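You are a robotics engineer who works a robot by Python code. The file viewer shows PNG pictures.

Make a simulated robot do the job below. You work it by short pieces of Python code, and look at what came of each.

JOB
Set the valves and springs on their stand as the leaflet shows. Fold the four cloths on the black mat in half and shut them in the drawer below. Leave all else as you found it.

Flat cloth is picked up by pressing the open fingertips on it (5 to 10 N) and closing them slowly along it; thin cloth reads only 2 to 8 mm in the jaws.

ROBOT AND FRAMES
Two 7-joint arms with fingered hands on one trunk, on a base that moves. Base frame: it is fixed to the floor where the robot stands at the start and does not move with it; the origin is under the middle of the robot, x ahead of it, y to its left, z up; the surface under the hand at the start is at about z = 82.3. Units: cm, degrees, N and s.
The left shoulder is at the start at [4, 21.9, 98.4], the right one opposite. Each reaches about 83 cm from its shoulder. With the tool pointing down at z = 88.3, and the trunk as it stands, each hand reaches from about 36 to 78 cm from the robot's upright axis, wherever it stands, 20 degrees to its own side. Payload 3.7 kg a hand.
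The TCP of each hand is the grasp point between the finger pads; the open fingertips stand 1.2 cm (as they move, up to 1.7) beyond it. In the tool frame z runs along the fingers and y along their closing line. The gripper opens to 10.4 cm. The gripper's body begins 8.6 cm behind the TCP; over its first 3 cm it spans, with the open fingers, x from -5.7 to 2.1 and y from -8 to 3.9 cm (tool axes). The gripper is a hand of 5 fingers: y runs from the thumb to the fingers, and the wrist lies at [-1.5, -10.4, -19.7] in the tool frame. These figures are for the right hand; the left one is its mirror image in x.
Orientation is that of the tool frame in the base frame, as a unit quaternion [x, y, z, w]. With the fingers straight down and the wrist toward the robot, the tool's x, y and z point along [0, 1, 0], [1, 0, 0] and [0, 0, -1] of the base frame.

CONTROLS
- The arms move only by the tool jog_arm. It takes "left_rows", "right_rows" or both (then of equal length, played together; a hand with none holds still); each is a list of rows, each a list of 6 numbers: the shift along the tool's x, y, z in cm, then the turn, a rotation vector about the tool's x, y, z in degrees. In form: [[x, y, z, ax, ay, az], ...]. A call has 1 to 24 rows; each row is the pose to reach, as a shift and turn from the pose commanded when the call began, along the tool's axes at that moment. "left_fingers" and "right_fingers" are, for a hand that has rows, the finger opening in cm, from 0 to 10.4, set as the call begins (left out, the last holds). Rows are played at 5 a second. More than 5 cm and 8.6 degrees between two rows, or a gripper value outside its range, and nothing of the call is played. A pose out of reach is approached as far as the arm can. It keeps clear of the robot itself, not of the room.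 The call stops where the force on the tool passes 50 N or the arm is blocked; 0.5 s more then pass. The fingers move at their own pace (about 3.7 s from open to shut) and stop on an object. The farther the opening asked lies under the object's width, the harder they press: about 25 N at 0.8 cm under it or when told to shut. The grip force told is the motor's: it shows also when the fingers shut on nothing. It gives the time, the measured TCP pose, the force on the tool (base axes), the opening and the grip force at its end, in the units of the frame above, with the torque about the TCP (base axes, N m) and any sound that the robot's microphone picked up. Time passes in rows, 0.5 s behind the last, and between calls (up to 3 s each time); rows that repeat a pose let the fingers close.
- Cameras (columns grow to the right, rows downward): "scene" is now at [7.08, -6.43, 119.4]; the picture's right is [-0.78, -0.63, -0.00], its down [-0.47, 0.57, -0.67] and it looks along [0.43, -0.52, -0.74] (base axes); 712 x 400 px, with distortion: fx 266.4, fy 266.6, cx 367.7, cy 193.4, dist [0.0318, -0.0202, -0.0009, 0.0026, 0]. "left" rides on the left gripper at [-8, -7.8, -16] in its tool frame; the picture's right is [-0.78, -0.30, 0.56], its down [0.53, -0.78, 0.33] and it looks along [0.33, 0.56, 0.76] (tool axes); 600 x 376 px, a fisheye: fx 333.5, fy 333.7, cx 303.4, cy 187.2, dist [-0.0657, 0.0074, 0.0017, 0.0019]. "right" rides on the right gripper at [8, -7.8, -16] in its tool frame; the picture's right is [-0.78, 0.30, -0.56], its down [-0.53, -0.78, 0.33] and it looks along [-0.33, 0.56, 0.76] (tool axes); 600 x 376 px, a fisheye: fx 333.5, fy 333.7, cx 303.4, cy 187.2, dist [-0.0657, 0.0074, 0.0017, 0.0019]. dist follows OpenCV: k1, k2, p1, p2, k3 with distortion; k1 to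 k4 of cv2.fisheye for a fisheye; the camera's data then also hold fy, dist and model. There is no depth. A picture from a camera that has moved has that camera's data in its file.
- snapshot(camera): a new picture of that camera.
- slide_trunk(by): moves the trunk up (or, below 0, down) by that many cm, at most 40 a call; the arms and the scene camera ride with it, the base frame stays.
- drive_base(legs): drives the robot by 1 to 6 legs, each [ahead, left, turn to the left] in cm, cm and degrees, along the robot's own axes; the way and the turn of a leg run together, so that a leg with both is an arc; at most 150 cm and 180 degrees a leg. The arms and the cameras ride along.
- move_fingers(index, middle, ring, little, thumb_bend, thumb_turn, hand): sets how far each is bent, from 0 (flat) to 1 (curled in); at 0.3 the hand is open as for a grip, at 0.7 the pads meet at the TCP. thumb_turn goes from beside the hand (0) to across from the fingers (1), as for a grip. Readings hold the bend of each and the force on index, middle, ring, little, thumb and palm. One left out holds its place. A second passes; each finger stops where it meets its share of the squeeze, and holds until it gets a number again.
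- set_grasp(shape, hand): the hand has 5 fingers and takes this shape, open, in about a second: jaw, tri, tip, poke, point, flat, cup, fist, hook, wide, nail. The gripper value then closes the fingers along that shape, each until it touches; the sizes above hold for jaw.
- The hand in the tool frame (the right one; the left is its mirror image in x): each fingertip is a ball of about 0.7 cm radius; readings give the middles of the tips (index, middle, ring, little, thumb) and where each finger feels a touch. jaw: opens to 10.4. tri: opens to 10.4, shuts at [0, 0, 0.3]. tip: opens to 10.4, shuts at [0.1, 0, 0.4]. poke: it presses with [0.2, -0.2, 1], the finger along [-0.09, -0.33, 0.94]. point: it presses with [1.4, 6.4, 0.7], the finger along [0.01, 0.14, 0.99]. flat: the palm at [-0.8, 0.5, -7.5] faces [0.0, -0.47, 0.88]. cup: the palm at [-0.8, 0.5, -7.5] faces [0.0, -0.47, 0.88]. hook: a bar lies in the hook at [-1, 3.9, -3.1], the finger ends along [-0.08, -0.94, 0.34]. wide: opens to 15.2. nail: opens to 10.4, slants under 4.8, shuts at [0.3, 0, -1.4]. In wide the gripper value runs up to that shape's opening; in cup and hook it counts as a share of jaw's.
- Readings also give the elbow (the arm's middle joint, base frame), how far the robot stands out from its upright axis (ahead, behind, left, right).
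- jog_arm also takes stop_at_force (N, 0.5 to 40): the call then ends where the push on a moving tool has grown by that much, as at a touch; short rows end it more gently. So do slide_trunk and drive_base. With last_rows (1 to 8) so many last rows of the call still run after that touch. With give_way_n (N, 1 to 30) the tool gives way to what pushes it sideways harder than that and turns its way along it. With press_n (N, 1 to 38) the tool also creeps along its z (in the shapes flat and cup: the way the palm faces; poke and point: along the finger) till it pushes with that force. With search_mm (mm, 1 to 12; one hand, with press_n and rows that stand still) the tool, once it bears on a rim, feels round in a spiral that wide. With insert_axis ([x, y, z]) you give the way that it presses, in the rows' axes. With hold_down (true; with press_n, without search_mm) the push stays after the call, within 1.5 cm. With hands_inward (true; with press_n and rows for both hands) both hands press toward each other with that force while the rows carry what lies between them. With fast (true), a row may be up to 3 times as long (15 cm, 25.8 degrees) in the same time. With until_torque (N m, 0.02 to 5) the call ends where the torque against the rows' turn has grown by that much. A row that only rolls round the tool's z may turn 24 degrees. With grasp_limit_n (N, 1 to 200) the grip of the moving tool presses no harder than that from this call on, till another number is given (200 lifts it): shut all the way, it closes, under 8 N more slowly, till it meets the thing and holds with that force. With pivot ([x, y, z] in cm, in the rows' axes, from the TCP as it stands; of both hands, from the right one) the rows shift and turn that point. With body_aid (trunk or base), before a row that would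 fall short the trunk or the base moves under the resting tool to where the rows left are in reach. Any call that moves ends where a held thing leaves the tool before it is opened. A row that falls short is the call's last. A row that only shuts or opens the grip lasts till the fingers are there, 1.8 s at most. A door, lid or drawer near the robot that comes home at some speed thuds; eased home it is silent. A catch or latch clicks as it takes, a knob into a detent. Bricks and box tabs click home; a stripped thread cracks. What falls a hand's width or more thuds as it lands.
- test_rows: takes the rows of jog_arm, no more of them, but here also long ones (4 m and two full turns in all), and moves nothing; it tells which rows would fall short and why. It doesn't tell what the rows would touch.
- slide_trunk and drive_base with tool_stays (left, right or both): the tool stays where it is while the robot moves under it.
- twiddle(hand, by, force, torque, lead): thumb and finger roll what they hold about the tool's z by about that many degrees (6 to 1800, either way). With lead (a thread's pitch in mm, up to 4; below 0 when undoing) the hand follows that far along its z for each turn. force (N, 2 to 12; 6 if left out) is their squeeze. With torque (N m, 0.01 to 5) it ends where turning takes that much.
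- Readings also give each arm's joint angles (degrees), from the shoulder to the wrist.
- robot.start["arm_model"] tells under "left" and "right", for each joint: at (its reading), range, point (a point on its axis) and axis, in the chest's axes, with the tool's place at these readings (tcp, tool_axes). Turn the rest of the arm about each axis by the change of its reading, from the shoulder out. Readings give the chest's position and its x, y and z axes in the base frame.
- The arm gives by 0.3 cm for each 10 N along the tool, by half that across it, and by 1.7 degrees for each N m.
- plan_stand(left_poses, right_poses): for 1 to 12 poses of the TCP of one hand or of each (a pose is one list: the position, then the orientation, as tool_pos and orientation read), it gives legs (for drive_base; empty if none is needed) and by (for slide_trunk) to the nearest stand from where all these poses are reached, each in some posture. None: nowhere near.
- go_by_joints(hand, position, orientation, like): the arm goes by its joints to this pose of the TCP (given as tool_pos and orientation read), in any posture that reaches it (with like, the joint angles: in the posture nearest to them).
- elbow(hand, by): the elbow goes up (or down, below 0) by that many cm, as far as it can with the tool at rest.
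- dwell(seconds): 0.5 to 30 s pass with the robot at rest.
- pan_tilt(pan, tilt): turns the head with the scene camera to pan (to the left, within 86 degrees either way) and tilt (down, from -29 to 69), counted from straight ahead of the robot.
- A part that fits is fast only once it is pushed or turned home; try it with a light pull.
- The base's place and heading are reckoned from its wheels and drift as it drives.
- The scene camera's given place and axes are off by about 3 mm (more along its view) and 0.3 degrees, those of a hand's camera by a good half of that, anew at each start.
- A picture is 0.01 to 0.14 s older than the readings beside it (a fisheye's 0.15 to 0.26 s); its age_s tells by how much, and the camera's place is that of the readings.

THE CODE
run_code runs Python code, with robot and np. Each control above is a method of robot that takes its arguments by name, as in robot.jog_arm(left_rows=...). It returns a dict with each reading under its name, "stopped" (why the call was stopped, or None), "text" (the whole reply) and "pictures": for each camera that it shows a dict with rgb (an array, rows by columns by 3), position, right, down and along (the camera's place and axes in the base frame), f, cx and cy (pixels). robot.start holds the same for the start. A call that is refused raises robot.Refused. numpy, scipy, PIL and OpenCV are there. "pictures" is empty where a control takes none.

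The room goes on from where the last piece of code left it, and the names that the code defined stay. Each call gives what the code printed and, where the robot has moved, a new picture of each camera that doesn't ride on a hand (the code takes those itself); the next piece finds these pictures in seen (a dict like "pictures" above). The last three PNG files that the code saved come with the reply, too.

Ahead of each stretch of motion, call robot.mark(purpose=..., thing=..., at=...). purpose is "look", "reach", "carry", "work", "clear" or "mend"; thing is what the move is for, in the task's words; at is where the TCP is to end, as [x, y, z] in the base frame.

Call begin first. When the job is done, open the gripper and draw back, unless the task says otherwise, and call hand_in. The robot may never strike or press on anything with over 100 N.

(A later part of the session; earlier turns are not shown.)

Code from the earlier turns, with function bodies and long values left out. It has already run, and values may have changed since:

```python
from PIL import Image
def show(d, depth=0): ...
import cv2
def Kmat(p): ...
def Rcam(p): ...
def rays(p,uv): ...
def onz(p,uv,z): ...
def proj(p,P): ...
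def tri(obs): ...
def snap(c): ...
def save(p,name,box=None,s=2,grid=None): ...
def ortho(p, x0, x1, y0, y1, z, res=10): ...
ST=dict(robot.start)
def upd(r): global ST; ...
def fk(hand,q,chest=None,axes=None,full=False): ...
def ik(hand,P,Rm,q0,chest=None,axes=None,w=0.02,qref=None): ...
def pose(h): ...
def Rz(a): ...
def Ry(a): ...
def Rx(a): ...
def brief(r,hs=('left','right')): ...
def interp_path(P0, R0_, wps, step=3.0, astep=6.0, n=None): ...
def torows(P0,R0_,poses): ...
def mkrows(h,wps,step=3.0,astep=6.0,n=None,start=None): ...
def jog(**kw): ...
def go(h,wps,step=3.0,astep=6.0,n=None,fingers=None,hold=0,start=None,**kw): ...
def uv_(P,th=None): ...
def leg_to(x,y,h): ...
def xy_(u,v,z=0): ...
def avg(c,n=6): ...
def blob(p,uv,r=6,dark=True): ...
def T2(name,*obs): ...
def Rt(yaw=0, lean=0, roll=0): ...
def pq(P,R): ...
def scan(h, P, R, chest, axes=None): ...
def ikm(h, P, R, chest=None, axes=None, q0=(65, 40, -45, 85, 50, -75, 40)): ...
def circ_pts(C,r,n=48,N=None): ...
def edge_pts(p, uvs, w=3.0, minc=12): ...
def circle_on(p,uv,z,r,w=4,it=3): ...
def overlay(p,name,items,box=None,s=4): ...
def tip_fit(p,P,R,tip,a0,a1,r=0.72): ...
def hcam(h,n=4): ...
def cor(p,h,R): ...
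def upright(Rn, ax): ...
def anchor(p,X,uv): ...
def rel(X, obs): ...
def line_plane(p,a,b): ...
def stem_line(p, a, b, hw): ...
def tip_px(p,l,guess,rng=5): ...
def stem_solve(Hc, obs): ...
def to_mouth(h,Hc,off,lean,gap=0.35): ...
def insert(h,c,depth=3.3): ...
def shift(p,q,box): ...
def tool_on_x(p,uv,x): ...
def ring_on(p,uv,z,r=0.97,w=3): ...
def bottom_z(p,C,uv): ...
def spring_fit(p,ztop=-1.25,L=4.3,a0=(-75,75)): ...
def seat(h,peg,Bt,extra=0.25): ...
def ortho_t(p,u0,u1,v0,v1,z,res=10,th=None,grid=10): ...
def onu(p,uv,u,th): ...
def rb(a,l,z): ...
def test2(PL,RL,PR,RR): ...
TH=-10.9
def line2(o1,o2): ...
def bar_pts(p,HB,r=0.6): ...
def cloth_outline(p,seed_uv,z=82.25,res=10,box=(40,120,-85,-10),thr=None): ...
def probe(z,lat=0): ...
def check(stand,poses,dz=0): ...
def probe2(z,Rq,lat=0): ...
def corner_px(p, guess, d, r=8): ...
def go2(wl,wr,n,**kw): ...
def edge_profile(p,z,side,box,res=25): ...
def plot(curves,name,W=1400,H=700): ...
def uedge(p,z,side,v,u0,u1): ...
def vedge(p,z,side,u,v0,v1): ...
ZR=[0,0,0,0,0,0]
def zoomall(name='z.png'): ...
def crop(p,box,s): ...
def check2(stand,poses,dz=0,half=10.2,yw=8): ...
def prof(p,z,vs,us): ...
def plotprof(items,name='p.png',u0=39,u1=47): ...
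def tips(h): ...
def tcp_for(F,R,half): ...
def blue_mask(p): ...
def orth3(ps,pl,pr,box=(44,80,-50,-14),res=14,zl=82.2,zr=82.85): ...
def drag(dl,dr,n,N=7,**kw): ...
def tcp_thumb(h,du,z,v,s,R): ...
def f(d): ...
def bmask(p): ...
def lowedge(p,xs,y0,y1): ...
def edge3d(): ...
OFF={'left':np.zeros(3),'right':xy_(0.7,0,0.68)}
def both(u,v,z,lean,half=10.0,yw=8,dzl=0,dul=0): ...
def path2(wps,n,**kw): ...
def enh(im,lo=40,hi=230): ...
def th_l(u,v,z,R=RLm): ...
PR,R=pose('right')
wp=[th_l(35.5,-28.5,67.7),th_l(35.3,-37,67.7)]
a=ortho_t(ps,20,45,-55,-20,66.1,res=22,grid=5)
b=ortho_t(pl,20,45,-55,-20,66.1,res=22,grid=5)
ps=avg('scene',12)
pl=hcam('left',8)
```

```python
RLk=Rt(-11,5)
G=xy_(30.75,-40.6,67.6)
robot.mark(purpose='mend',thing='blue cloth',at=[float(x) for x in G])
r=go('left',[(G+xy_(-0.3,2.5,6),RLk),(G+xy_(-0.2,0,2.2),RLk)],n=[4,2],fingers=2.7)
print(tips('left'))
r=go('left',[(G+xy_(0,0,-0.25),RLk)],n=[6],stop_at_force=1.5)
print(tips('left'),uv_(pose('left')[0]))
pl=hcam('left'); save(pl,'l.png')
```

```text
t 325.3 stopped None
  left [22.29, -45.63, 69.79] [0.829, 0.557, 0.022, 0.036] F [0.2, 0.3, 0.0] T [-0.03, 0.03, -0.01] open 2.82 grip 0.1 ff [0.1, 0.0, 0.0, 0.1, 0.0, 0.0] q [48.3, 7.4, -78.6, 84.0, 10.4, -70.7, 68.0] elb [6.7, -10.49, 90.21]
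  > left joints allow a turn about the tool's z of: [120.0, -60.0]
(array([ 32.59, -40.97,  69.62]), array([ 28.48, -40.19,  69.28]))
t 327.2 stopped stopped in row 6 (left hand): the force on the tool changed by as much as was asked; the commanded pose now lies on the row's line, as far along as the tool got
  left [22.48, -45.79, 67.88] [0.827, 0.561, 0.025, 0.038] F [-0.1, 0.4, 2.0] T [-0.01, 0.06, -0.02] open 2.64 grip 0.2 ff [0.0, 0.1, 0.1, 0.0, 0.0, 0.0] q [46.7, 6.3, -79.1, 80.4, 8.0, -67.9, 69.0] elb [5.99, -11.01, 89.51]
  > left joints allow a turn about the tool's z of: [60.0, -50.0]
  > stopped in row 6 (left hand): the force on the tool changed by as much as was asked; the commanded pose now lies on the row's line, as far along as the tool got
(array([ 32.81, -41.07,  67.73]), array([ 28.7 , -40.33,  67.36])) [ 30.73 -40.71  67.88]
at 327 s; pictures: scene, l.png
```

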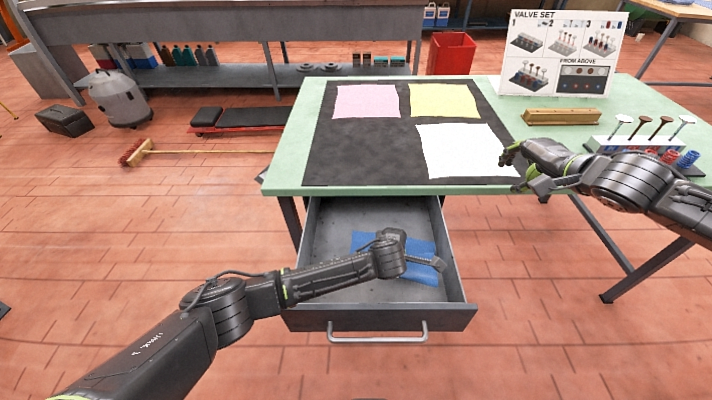

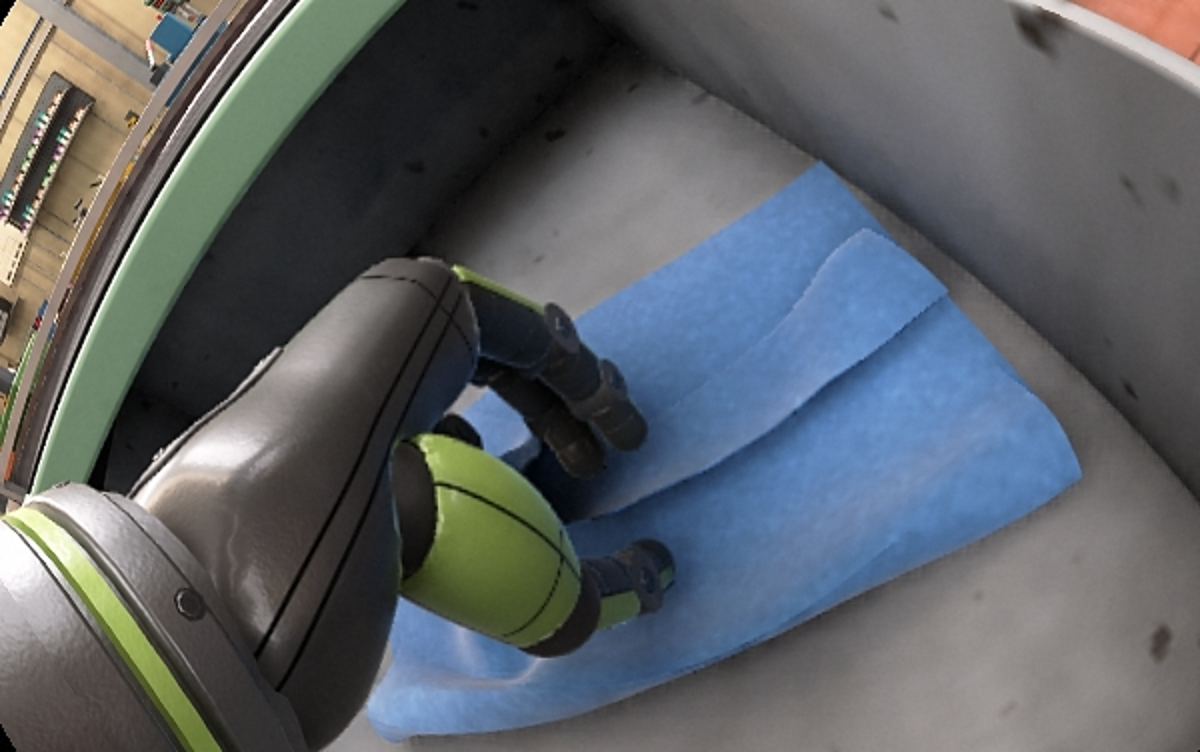

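```python
P,R=pose('left')
r=go('left',[(P+Rz(TH-11)@np.array([0.9,0,0.02]),R)],n=[8],hold=2,fingers=0,grasp_limit_n=7.5)
print(tips('left'),ST['left_fingertips'])
save(hcam('left'),'l0.png')
P,R=pose('left')
r=go('left',[(P+Rz(TH-11)@np.array([0.8,0,2.6]),R)],n=[4])
print(tips('left'),ST['left_fingertips'])
save(hcam('left'),'l.png')
```

```text
t 329.6 stopped None
  left [23.34, -46.01, 67.9] [0.827, 0.561, 0.025, 0.039] F [0.2, 0.1, -0.2] T [-0.03, 0.01, 0.01] open 0.0 grip 7.0 ff [0.1, 0.1, 0.0, 0.1, 0.0, 0.1] q [47.3, 5.7, -78.6, 78.4, 8.5, -66.8, 68.2] elb [6.2, -11.42, 89.8]
  > left_mean force: [0.15, 0.21, -0.13]
  > right_mean force: [-0.79, -0.63, -0.84]
  > left joints allow a turn about the tool's z of: [60.0, -50.0]
(array([ 31.76, -40.89,  67.54]), array([ 31.26, -40.77,  67.52])) [[-1.02, 0.03, 0.34], [0.83, 0.22, 0.41], [2.55, -0.87, -6.26], [3.59, -0.76, -6.69], [-0.07, -0.39, 0.35]]
t 330.9 stopped None
  left [24.11, -46.33, 70.48] [0.827, 0.561, 0.025, 0.039] F [0.0, 0.0, -0.2] T [-0.03, -0.01, -0.01] open 0.0 grip 2.6 ff [0.0, 0.0, 0.1, 0.1, 0.0, 0.0] q [49.3, 5.6, -76.9, 80.2, 10.9, -69.4, 66.1] elb [6.9, -11.59, 90.7]
  > left joints allow a turn about the tool's z of: [110.0, -60.0]
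(array([ 32.65, -40.9 ,  70.18]), array([ 31.95, -40.74,  70.06])) [[-0.72, 0.05, 0.25], [0.88, 0.3, 0.38], [2.5, -0.66, -5.94], [3.64, -0.69, -6.48], [0.1, -0.55, 0.37]]
at 331 s; pictures: scene, l0.png, l.png
```

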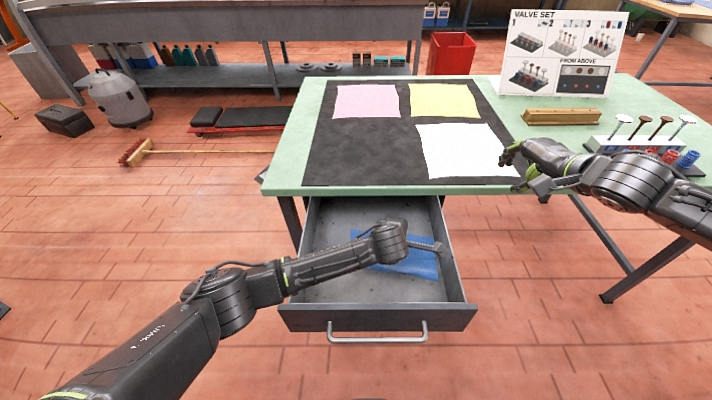

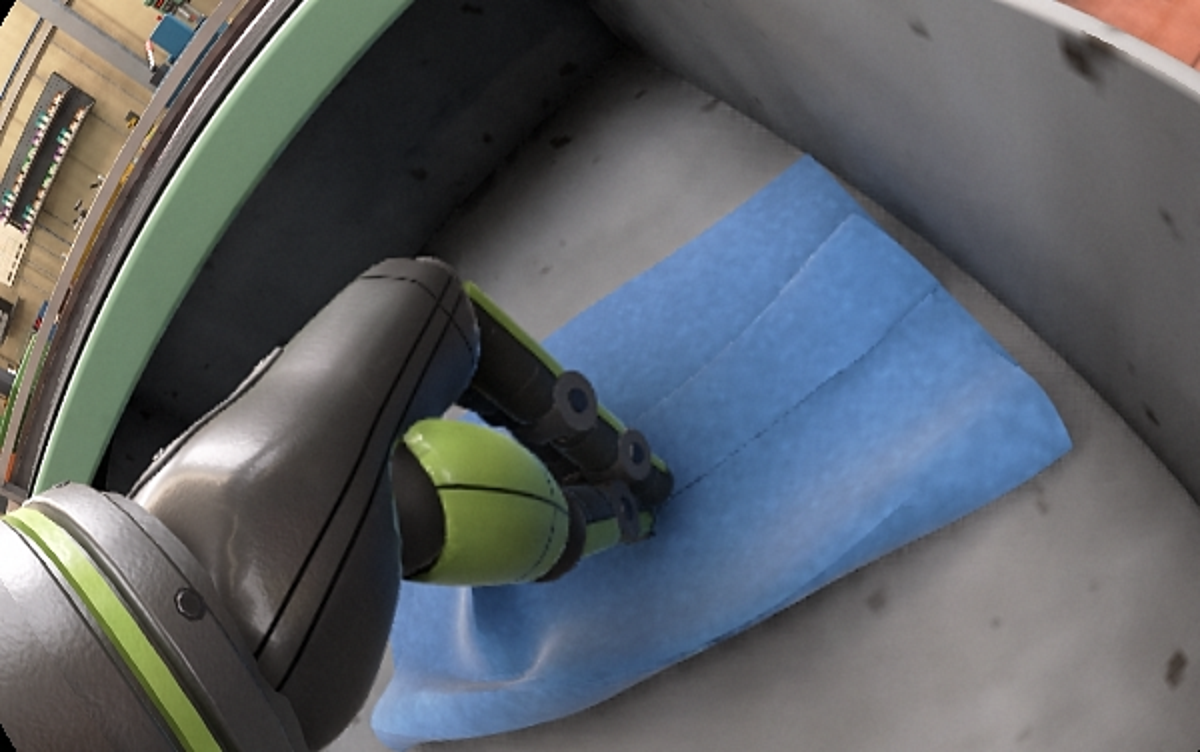

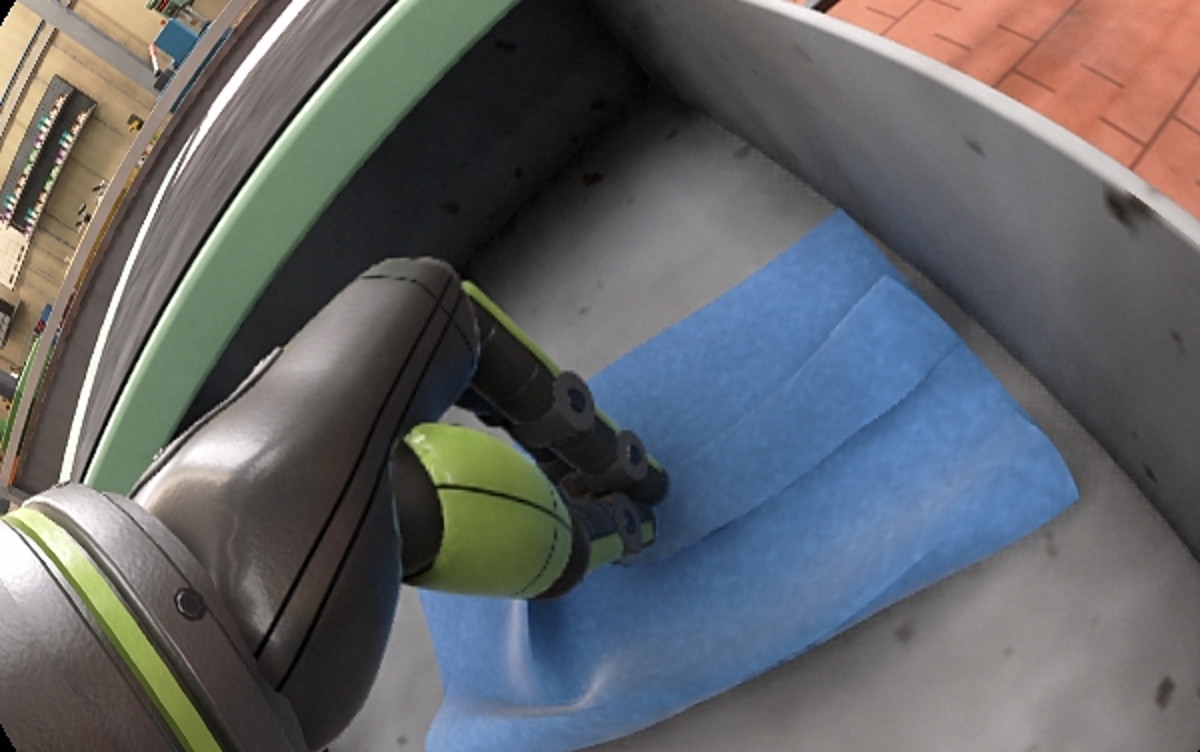

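```python
RLm=Rt(-11,10)
r=go('left',[(xy_(31.5,-37.5,74),RLk),(xy_(30.0,-34.0,76),RLm)],n=[4,6],fingers=6.0,grasp_limit_n=20)
pl=hcam('left',6); ps=avg('scene',6)
b=ortho_t(pl,20,45,-55,-20,66.2,res=26,grid=5)
Image.fromarray(enh(b)).save('o.png'); save(pl,'l.png',grid=20)
```

```text
t 335.4 stopped None
  left [23.03, -39.11, 75.99] [0.827, 0.556, 0.046, 0.071] F [0.2, 0.6, -0.5] T [-0.1, -0.02, -0.03] open 5.88 grip 0.1 ff [0.1, 0.1, 0.1, 0.1, 0.1, 0.2] q [48.9, 20.6, -74.9, 103.4, 10.1, -76.1, 67.0] elb [7.4, -3.28, 91.51]
  > left joints allow a turn about the tool's z of: [210.0, -70.0]
at 335 s; pictures: scene, o.png, l.png
```

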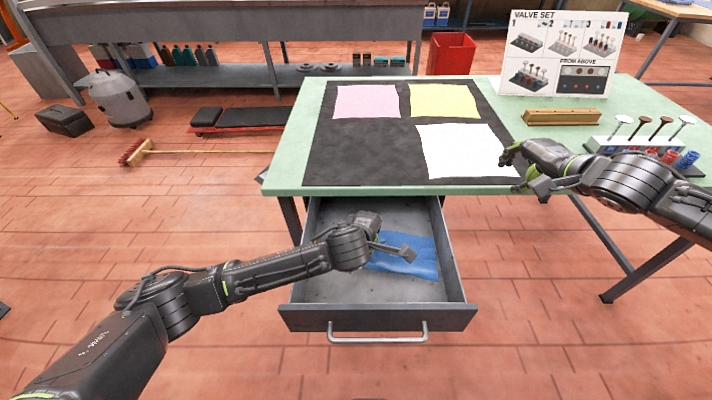

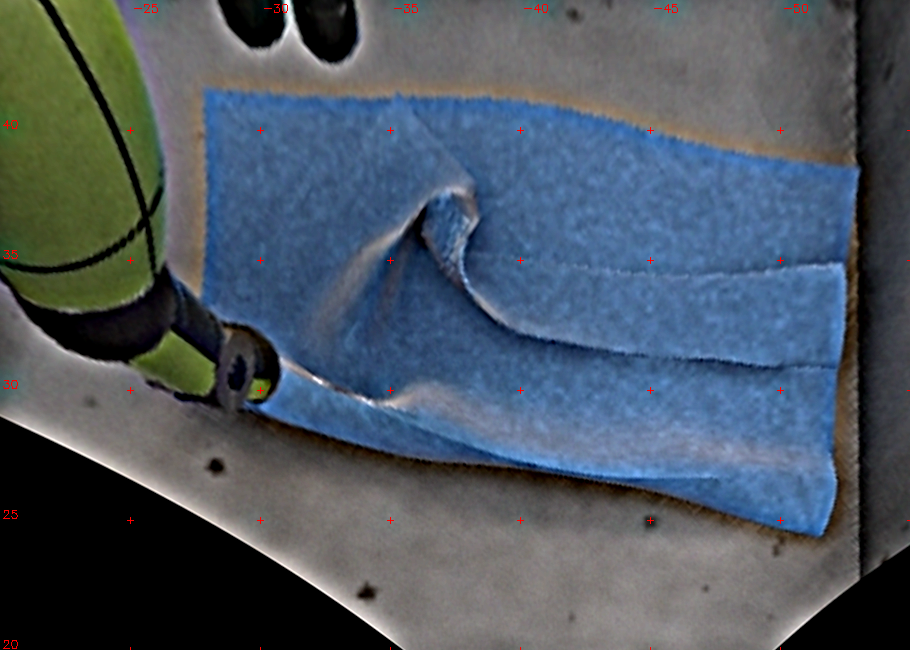

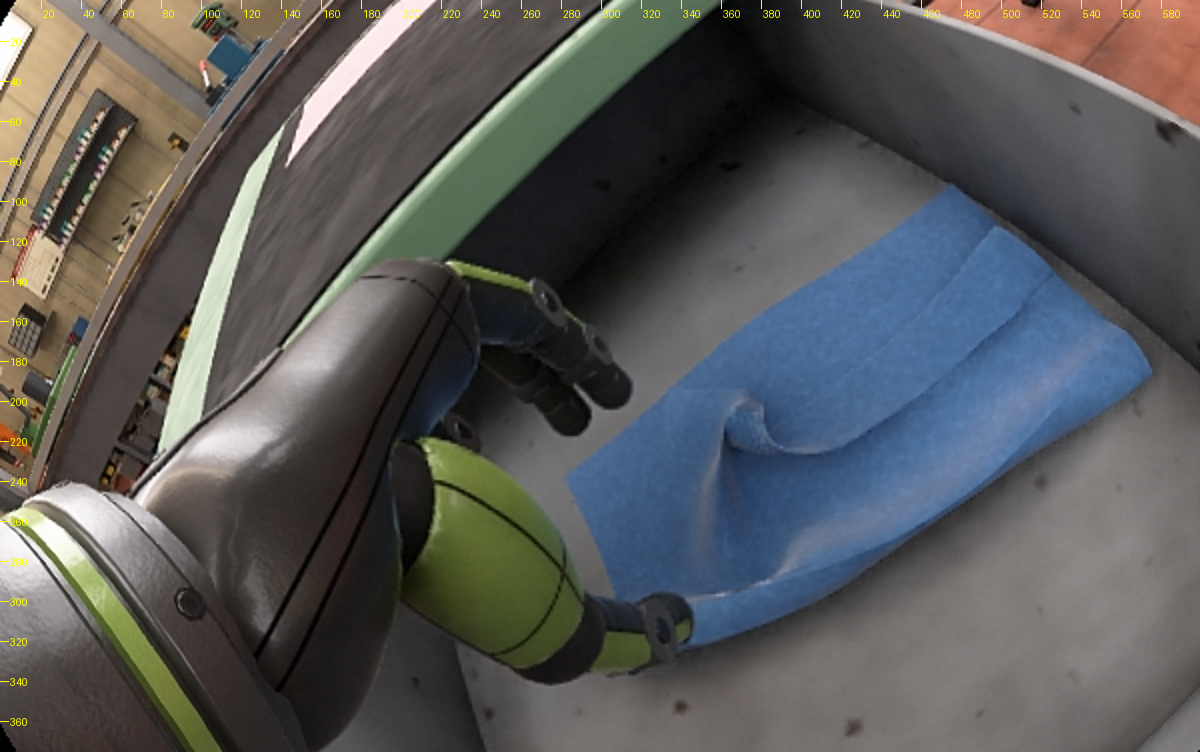

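```python
RLm=Rt(-20,15); TT=np.array([0,-2.5,0.28])
def th_l(u,v,z,R=None):
    R=RLm if R is None else R
    return (xy_(u,v,z)-R@TT,R)
robot.mark(purpose='mend',thing='blue cloth',at=[float(x) for x in th_l(37.2,-40.6,68.6)[0]])
r=go('left',[th_l(30.4,-38.3,70.5),th_l(30.7,-38.5,67.55)],n=[4,3],fingers=3.5)
print(tips('left')); save(hcam('left'),'l0.png')
r=go('left',[th_l(33.0,-38.9,67.65),th_l(35.0,-39.8,68.8),th_l(37.2,-40.6,68.7)],n=[4,3,3])
print(tips('left')); save(hcam('left'),'l.png')
```

```text
t 337.3 stopped None
  left [24.93, -44.8, 68.45] [0.862, 0.489, 0.068, 0.113] F [0.2, 0.2, 0.1] T [-0.01, 0.02, -0.01] open 3.36 grip 0.2 ff [0.1, 0.1, 0.0, 0.0, 0.1, 0.0] q [45.5, 12.8, -79.9, 83.7, 0.0, -55.0, 67.0] elb [5.99, -7.4, 89.32]
  > left joints allow a turn about the tool's z of: [50.0, -70.0]
(array([ 35.25, -40.13,  68.73]), array([ 30.8 , -38.43,  67.51]))
t 339.8 stopped None
  left [30.91, -48.1, 69.66] [0.862, 0.49, 0.065, 0.115] F [0.5, 0.0, 0.5] T [0.04, 0.09, -0.02] open 3.36 grip 0.1 ff [0.1, 0.0, 0.0, 0.1, 0.0, 0.1] q [52.0, 5.0, -78.8, 66.5, 7.3, -46.6, 62.4] elb [7.79, -12.09, 91.83]
  > left joints allow a turn about the tool's z of: [30.0, -60.0]
(array([ 41.75, -42.24,  69.94]), array([ 37.29, -40.54,  68.72]))
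at 340 s; pictures: scene, l0.png, l.png
```

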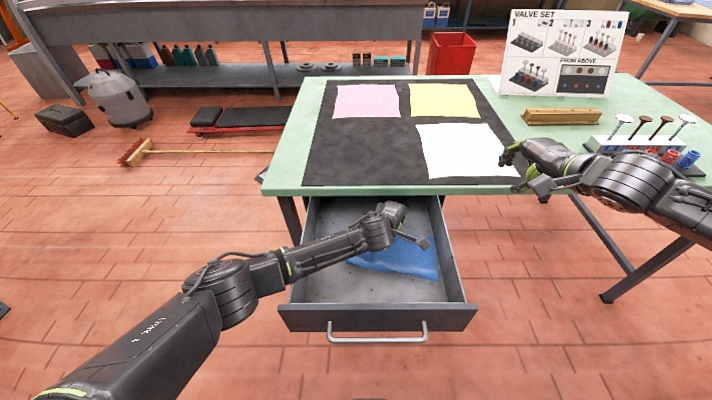

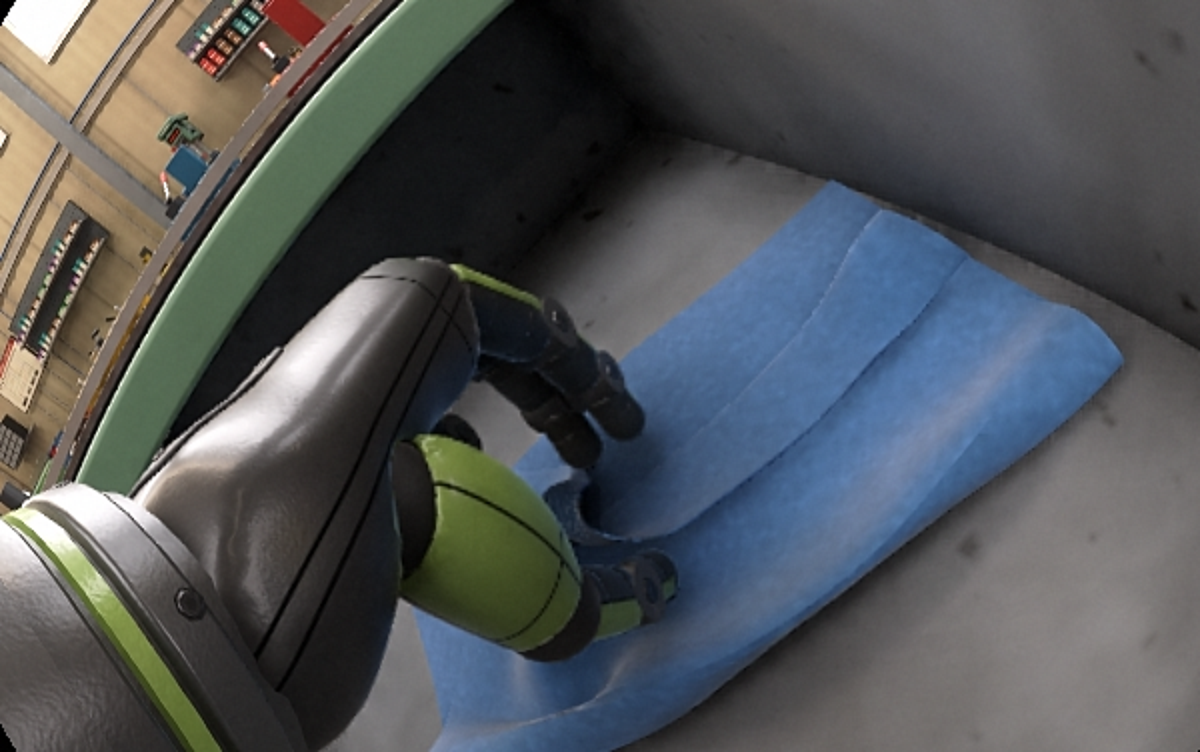

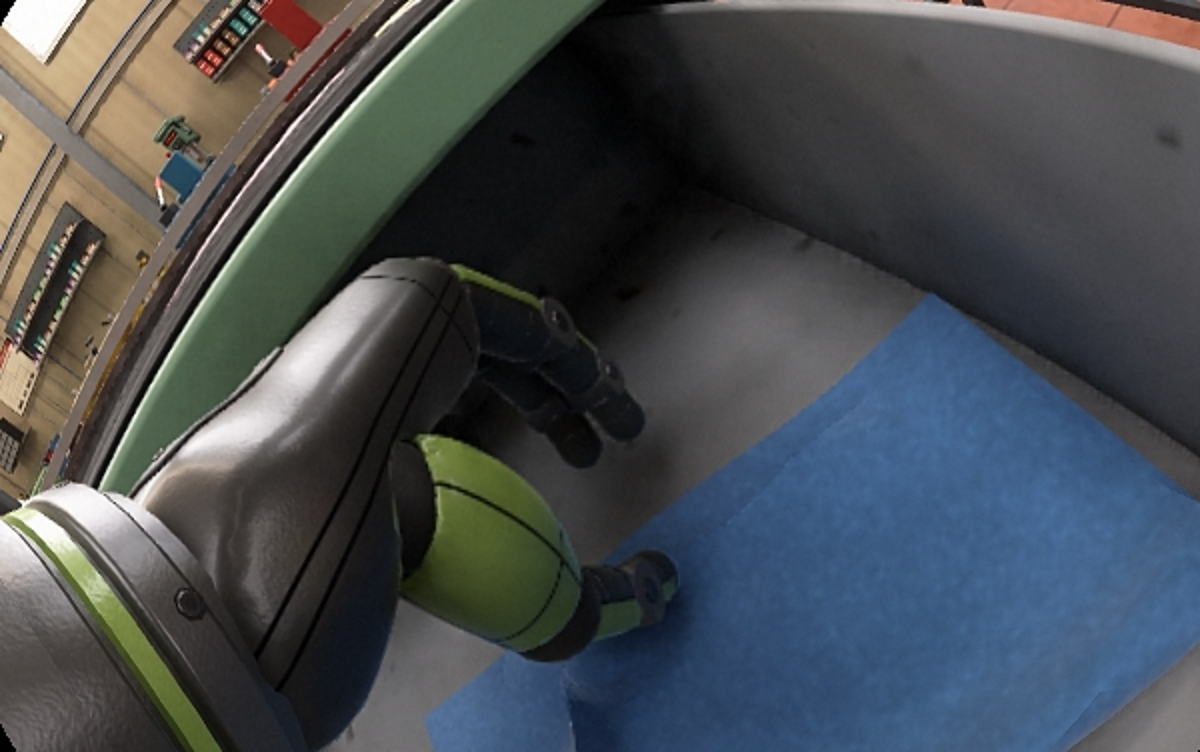

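```python
P,R=pose('left')
robot.mark(purpose='mend',thing='blue cloth',at=[float(x) for x in xy_(31,-25,77)])
r=go('left',[(P+xy_(-2.5,0.5,3),Rt(-18,12)),(xy_(31,-25,77.5),Rt(-10,5))],n=[2,6])
pl=hcam('left',8); ps=avg('scene',8)
a=ortho_t(ps,20,46,-55,-20,66.2,res=22,grid=5); b=ortho_t(pl,20,46,-55,-20,66.2,res=22,grid=5)
Image.fromarray(np.hstack([a,enh(b)])).save('o.png'); save(pl,'l.png',grid=20)
```

```text
t 341.9 stopped None
  left [25.74, -30.36, 77.45] [0.824, 0.565, 0.023, 0.035] F [0.2, 0.3, 0.0] T [-0.04, 0.05, -0.02] open 3.36 grip 0.1 ff [0.1, 0.0, 0.0, 0.0, 0.0, 0.0] q [52.9, 34.7, -72.4, 108.6, 23.9, -72.7, 62.1] elb [7.49, 3.89, 95.09]
  > left joints allow a turn about the tool's z of: [210.0, -60.0]
at 342 s; pictures: scene, o.png, l.png
```

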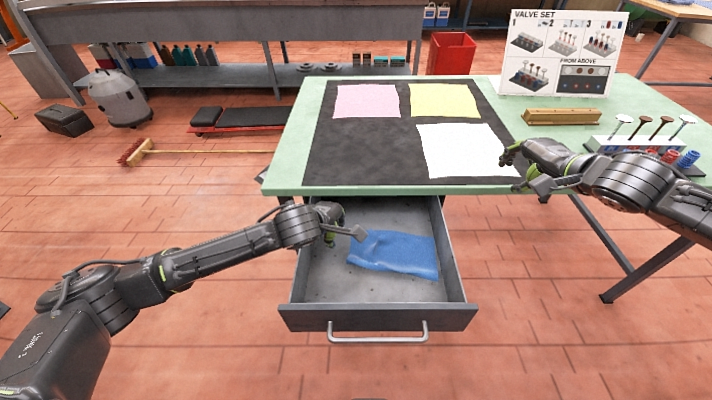

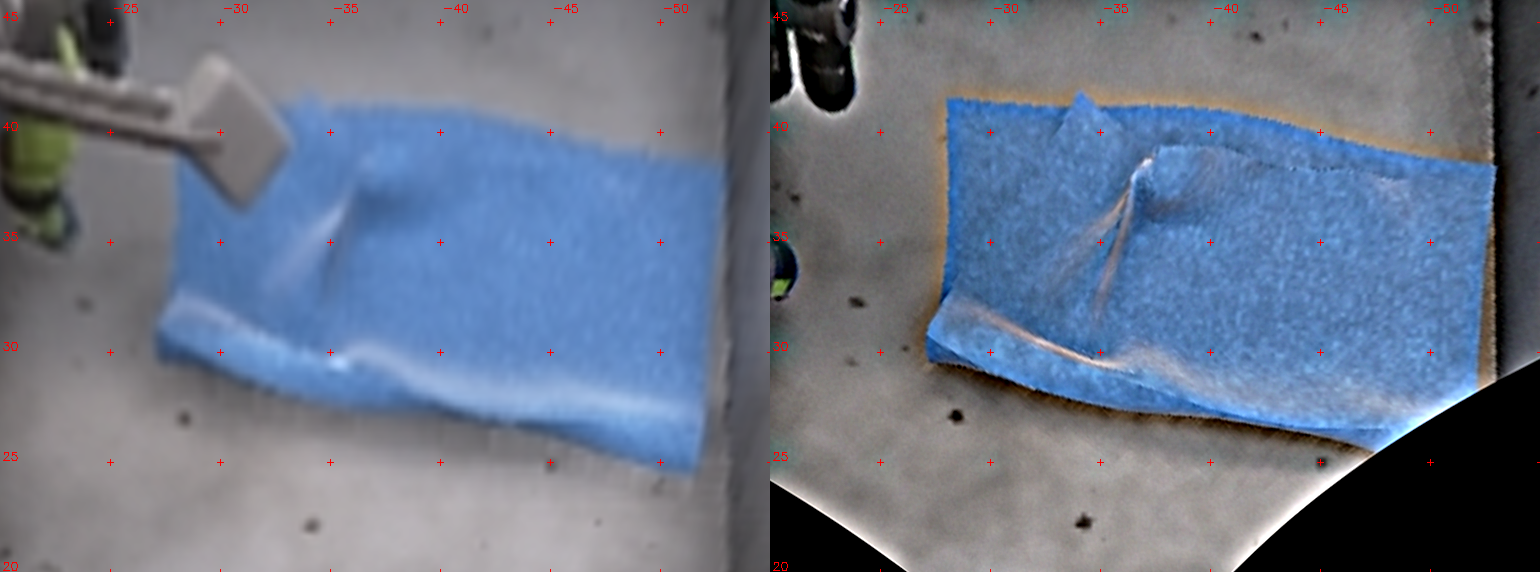

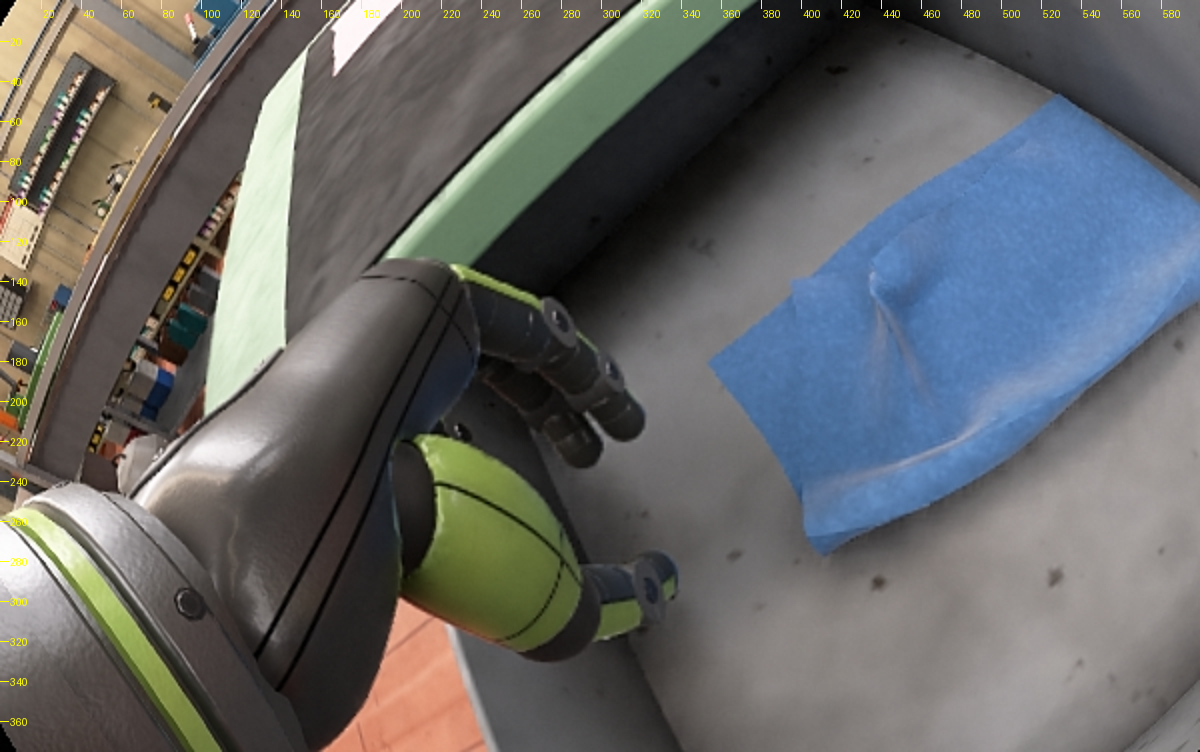

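```python
RLs=Rt(-25,15); RRs=Rt(18,15)
GL=xy_(38.6,-33.6,68.6); GR=xy_(34.3,-43.8,68.6)+OFF['right']
robot.mark(purpose='mend',thing='blue cloth',at=[float(x) for x in GL+xy_(0,6.3,-0.9)])
wl=[(xy_(33.5,-28,74.5),Rt(-18,10)),(xy_(36.5,-31.5,72),RLs),(GL+xy_(-0.3,0,1.5),RLs),(GL,RLs)]
wr=[(xy_(35,-50,89),Rt(12,18)),(GR+xy_(-0.5,-0.5,11),RRs),(GR+xy_(0,0,3),RRs),(GR,RRs)]
rows=dict(left_rows=mkrows('left',wl,n=[5,4,3,3]),right_rows=mkrows('right',wr,n=[5,4,3,3])); print(robot.test_rows(**rows)['text'])
for h,P,R in(('left',GL,RLs),('right',GR-OFF['right'],RRs)):
    print(h,'cam',np.round(uv_(P+R@np.array([-8 if h=='left' else 8,-7.8,-16])),1),'wrist',np.round(uv_(P+R@np.array([1.5 if h=='left' else -1.5,-10.4,-19.7])),1))
r=jog(**rows,left_fingers=0,right_fingers=0,grasp_limit_n=7.5)
print(tips('left'),tips('right'))
save(hcam('left'),'l.png'); save(hcam('right'),'r.png')
```

```text
every row is in reach
left fingertips at the last pose, as now bent (base frame): [[33.1, -42.5, 68.9], [34.1, -41.0, 68.9], [31.3, -37.0, 73.7], [31.8, -36.0, 74.4], [29.7, -38.9, 67.7]]
right fingertips at the last pose, as now bent (base frame): [[28.8, -48.4, 69.7], [29.1, -50.0, 69.7], [24.3, -52.4, 74.6], [24.1, -53.5, 75.1], [23.3, -50.0, 68.3]]
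left cam [ 24.6 -35.9  82. ] wrist [ 25.5 -25.8  84.9]
right cam [ 20.7 -39.8  82. ] wrist [ 20.4 -49.9  84.9]
t 345.4 stopped None
  left [31.56, -40.23, 68.56] [0.883, 0.453, 0.058, 0.114] F [0.0, 0.4, 0.1] T [-0.04, 0.01, -0.01] open 0.0 grip 3.3 ff [0.0, 0.0, 0.1, 0.0, 0.0, 0.0] q [49.7, 18.9, -77.3, 76.6, 12.9, -40.0, 54.2] elb [7.6, -4.31, 91.5]
  right [26.02, -49.5, 69.22] [0.656, 0.743, 0.098, 0.085] F [-0.5, -0.4, -0.5] T [0.08, -0.1, 0.03] open 0.0 grip 2.8 ff [0.1, 0.1, 0.0, 0.1, 0.1, 0.0] q [46.4, 37.4, -77.9, 94.5, 8.0, -43.3, 64.3] elb [-9.69, -72.2, 93.11]
  > left joints allow a turn about the tool's z of: [30.0, -100.0]
  > right joints allow a turn about the tool's z of: [180.0, -330.0]
(array([ 38.92, -33.69,  68.21]), array([ 38.19, -33.36,  68.12])) (array([ 35.26, -43.6 ,  68.88]), array([ 34.44, -43.79,  68.78]))
at 345 s; pictures: scene, l.png, r.png
```

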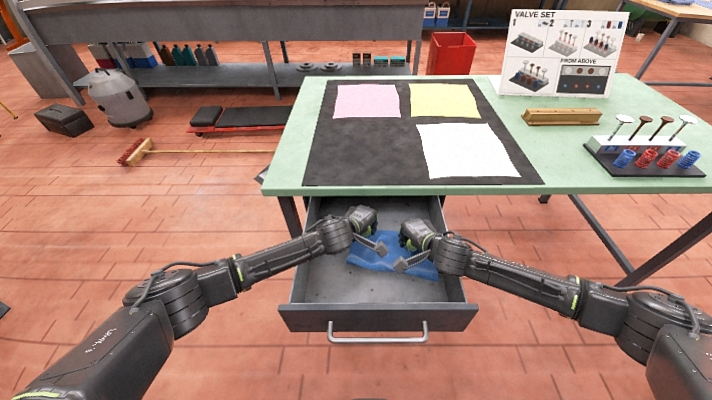

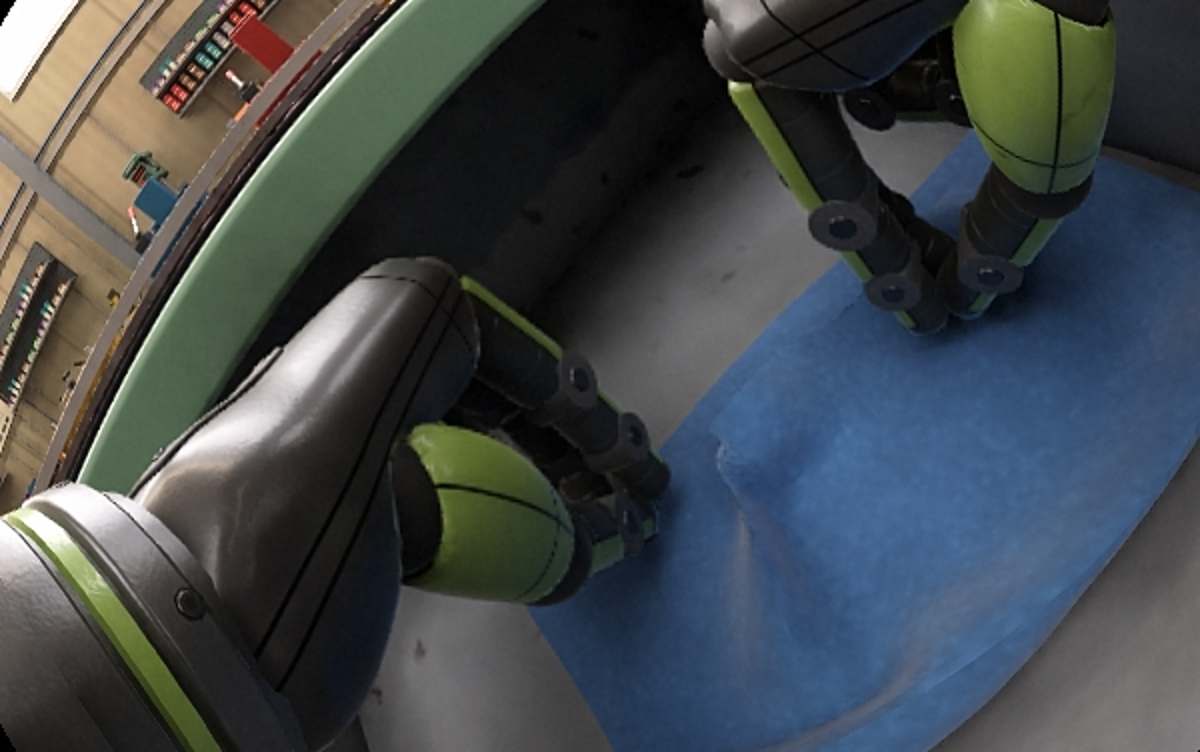

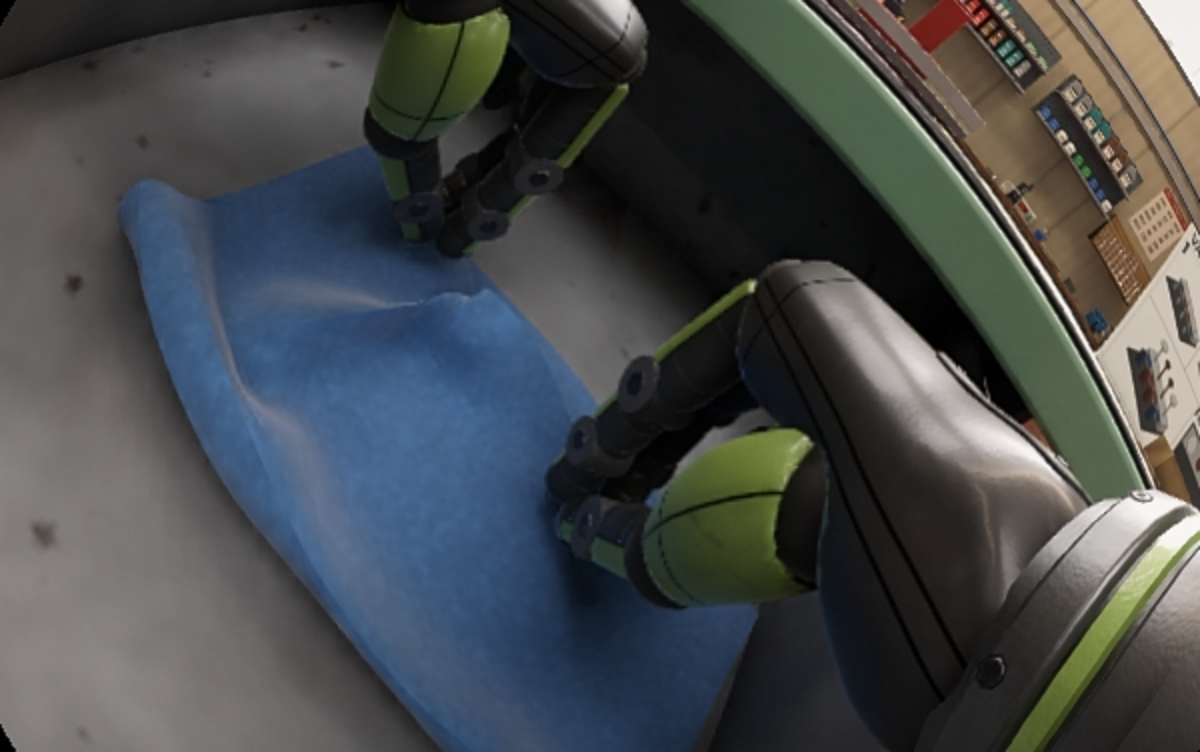

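```python
ax15=[0.0,-0.259,0.966]
r=jog(left_rows=[ZR]*6,right_rows=[ZR]*6,press_n=7,insert_axis=ax15)
print(tips('left'),tips('right'))
r=drag((0.0,3.2),(0,0),14,N=7)
print(tips('left'),tips('right'))
pl=hcam('left'); pr=hcam('right'); save(pl,'l.png'); save(pr,'r.png')
pr2=dict(pr); pr2['position']=pr['position']-OFF['right']
Image.fromarray(enh(ortho_t(pr2,20,46,-55,-20,66.2,res=22,grid=5))).save('o.png')
```

```text
t 347.2 stopped None
  left [31.61, -40.28, 67.62] [0.882, 0.453, 0.059, 0.116] F [-0.4, 1.3, 6.8] T [0.01, 0.07, -0.03] open 0.0 grip 7.8 ff [0.1, 0.0, 0.0, 0.0, 0.1, 0.0] q [48.8, 18.0, -77.1, 74.3, 11.9, -38.2, 54.3] elb [7.3, -4.7, 91.09]
  right [26.03, -49.51, 68.04] [0.656, 0.743, 0.099, 0.086] F [-2.1, -0.7, 6.9] T [0.08, -0.1, 0.02] open 0.0 grip 7.6 ff [0.0, 0.0, 0.0, 0.0, 0.0, 0.0] q [45.0, 36.5, -77.5, 92.1, 6.3, -41.5, 64.8] elb [-9.91, -71.8, 92.5]
  > left_mean force: [-0.15, 0.63, 3.09]
  > right_mean force: [-0.96, -0.54, 2.52]
  > left joints allow a turn about the tool's z of: [30.0, -90.0]
  > right joints allow a turn about the tool's z of: [170.0, -330.0]
(array([ 38.89, -33.7 ,  67.27]), array([ 38.26, -33.38,  67.32])) (array([ 35.2 , -43.56,  67.71]), array([ 34.7 , -43.77,  67.71]))
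t 350.3 stopped None
  left [32.13, -37.45, 67.57] [0.882, 0.451, 0.059, 0.119] F [-0.2, -2.3, 7.1] T [-0.03, 0.07, -0.01] open 0.0 grip 7.9 ff [0.0, 0.2, 0.0, 0.0, 0.0, 0.0] q [48.2, 22.4, -76.6, 76.8, 13.2, -36.0, 53.1] elb [6.99, -2.32, 91.28]
  right [26.13, -49.41, 67.96] [0.656, 0.743, 0.101, 0.086] F [-0.4, 0.5, 7.1] T [0.1, -0.1, 0.03] open 0.0 grip 7.5 ff [0.1, 0.0, 0.0, 0.1, 0.0, 0.1] q [44.9, 36.3, -77.3, 91.8, 6.2, -41.2, 64.7] elb [-9.88, -71.69, 92.4]
  > left joints allow a turn about the tool's z of: [30.0, -110.0]
  > right joints allow a turn about the tool's z of: [170.0, -330.0]
(array([ 38.9 , -30.82,  67.23]), array([ 38.37, -30.7 ,  67.28])) (array([ 35.28, -43.44,  67.64]), array([ 34.78, -43.65,  67.63]))
at 350 s; pictures: scene, l.png, r.png, o.png
```

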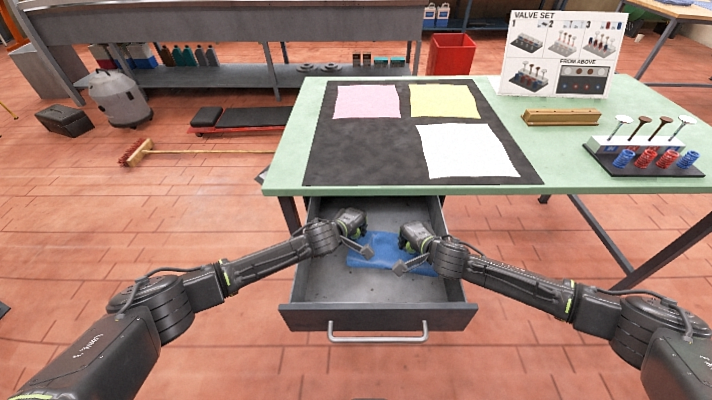

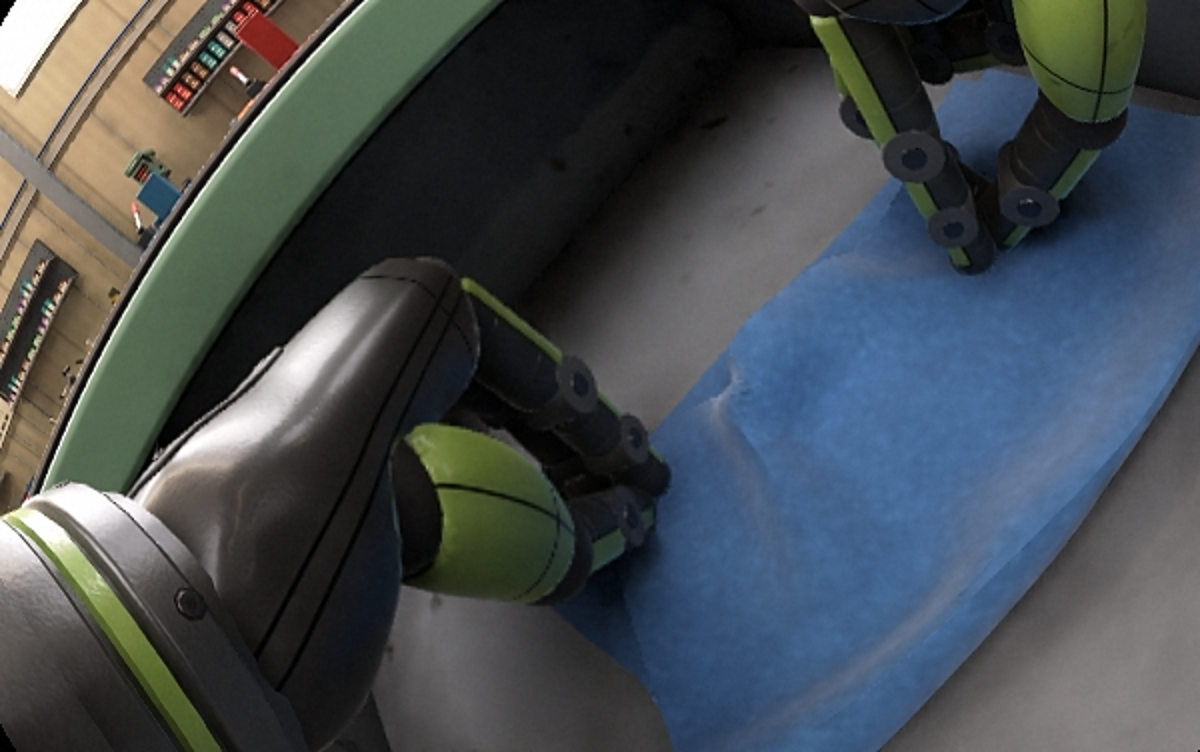

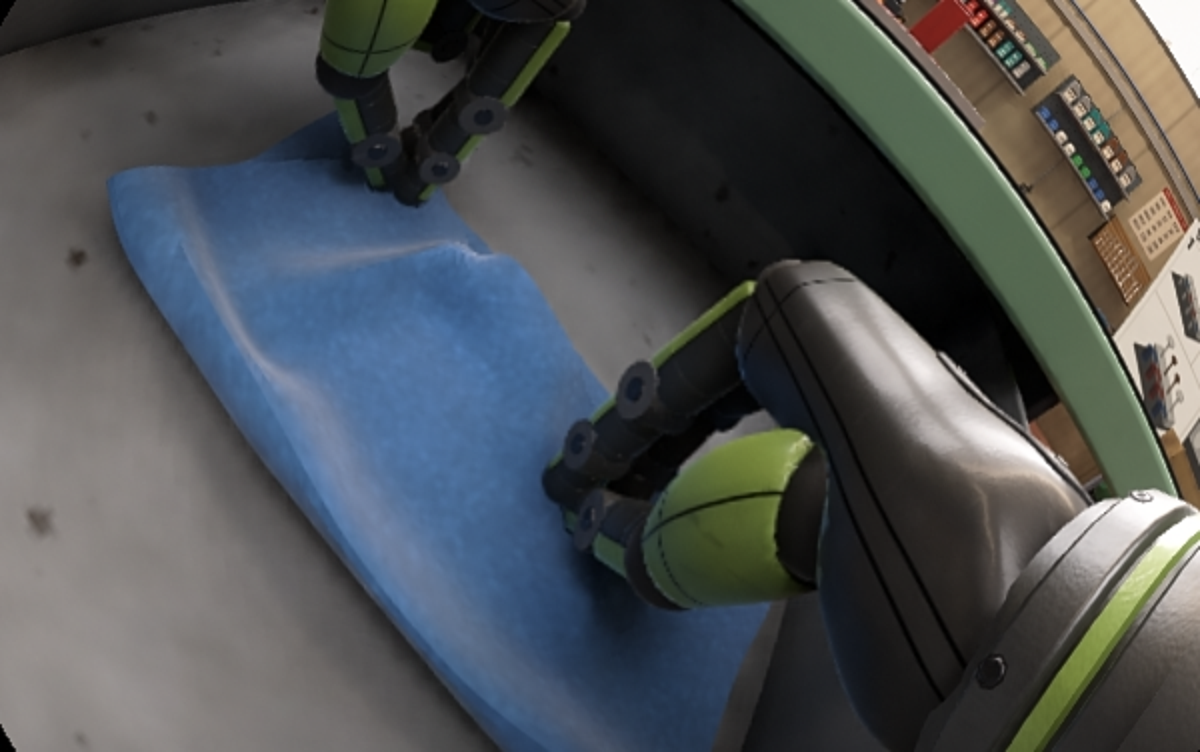

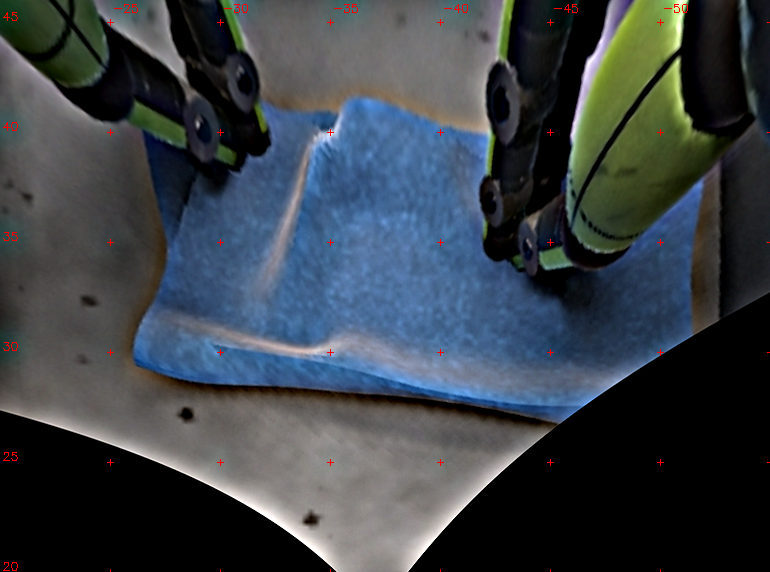

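```python
r=drag((-0.2,4.3),(0,0),18,N=7)
print(tips('left'),tips('right'))
pl=hcam('left'); pr=hcam('right'); save(pl,'l.png'); save(pr,'r.png')
pr2=dict(pr); pr2['position']=pr['position']-OFF['right']
Image.fromarray(enh(ortho_t(pr2,20,46,-55,-20,66.2,res=22,grid=5))).save('o.png')
```

```text
t 354.3 stopped None
  left [32.68, -33.25, 67.45] [0.882, 0.451, 0.057, 0.12] F [-1.5, -5.3, 6.5] T [-0.05, 0.03, 0.01] open 0.0 grip 7.3 ff [0.0, 0.0, 0.0, 0.0, 0.1, 0.0] q [47.6, 28.7, -76.3, 79.9, 15.7, -32.8, 51.4] elb [6.48, 1.09, 91.99]
  right [26.15, -49.28, 67.95] [0.655, 0.743, 0.102, 0.087] F [1.2, 2.6, 6.7] T [0.11, -0.15, 0.04] open 0.0 grip 7.7 ff [0.0, 0.1, 0.0, 0.0, 0.0, 0.2] q [44.7, 36.1, -77.2, 91.8, 6.0, -41.2, 64.8] elb [-9.9, -71.61, 92.29]
  > left joints allow a turn about the tool's z of: [30.0, -130.0]
  > right joints allow a turn about the tool's z of: [170.0, -330.0]
(array([ 38.67, -26.72,  67.06]), array([ 38.19, -26.69,  67.37])) (array([ 35.32, -43.32,  67.62]), array([ 34.89, -43.42,  67.8 ]))
at 354 s; pictures: scene, l.png, r.png, o.png
```

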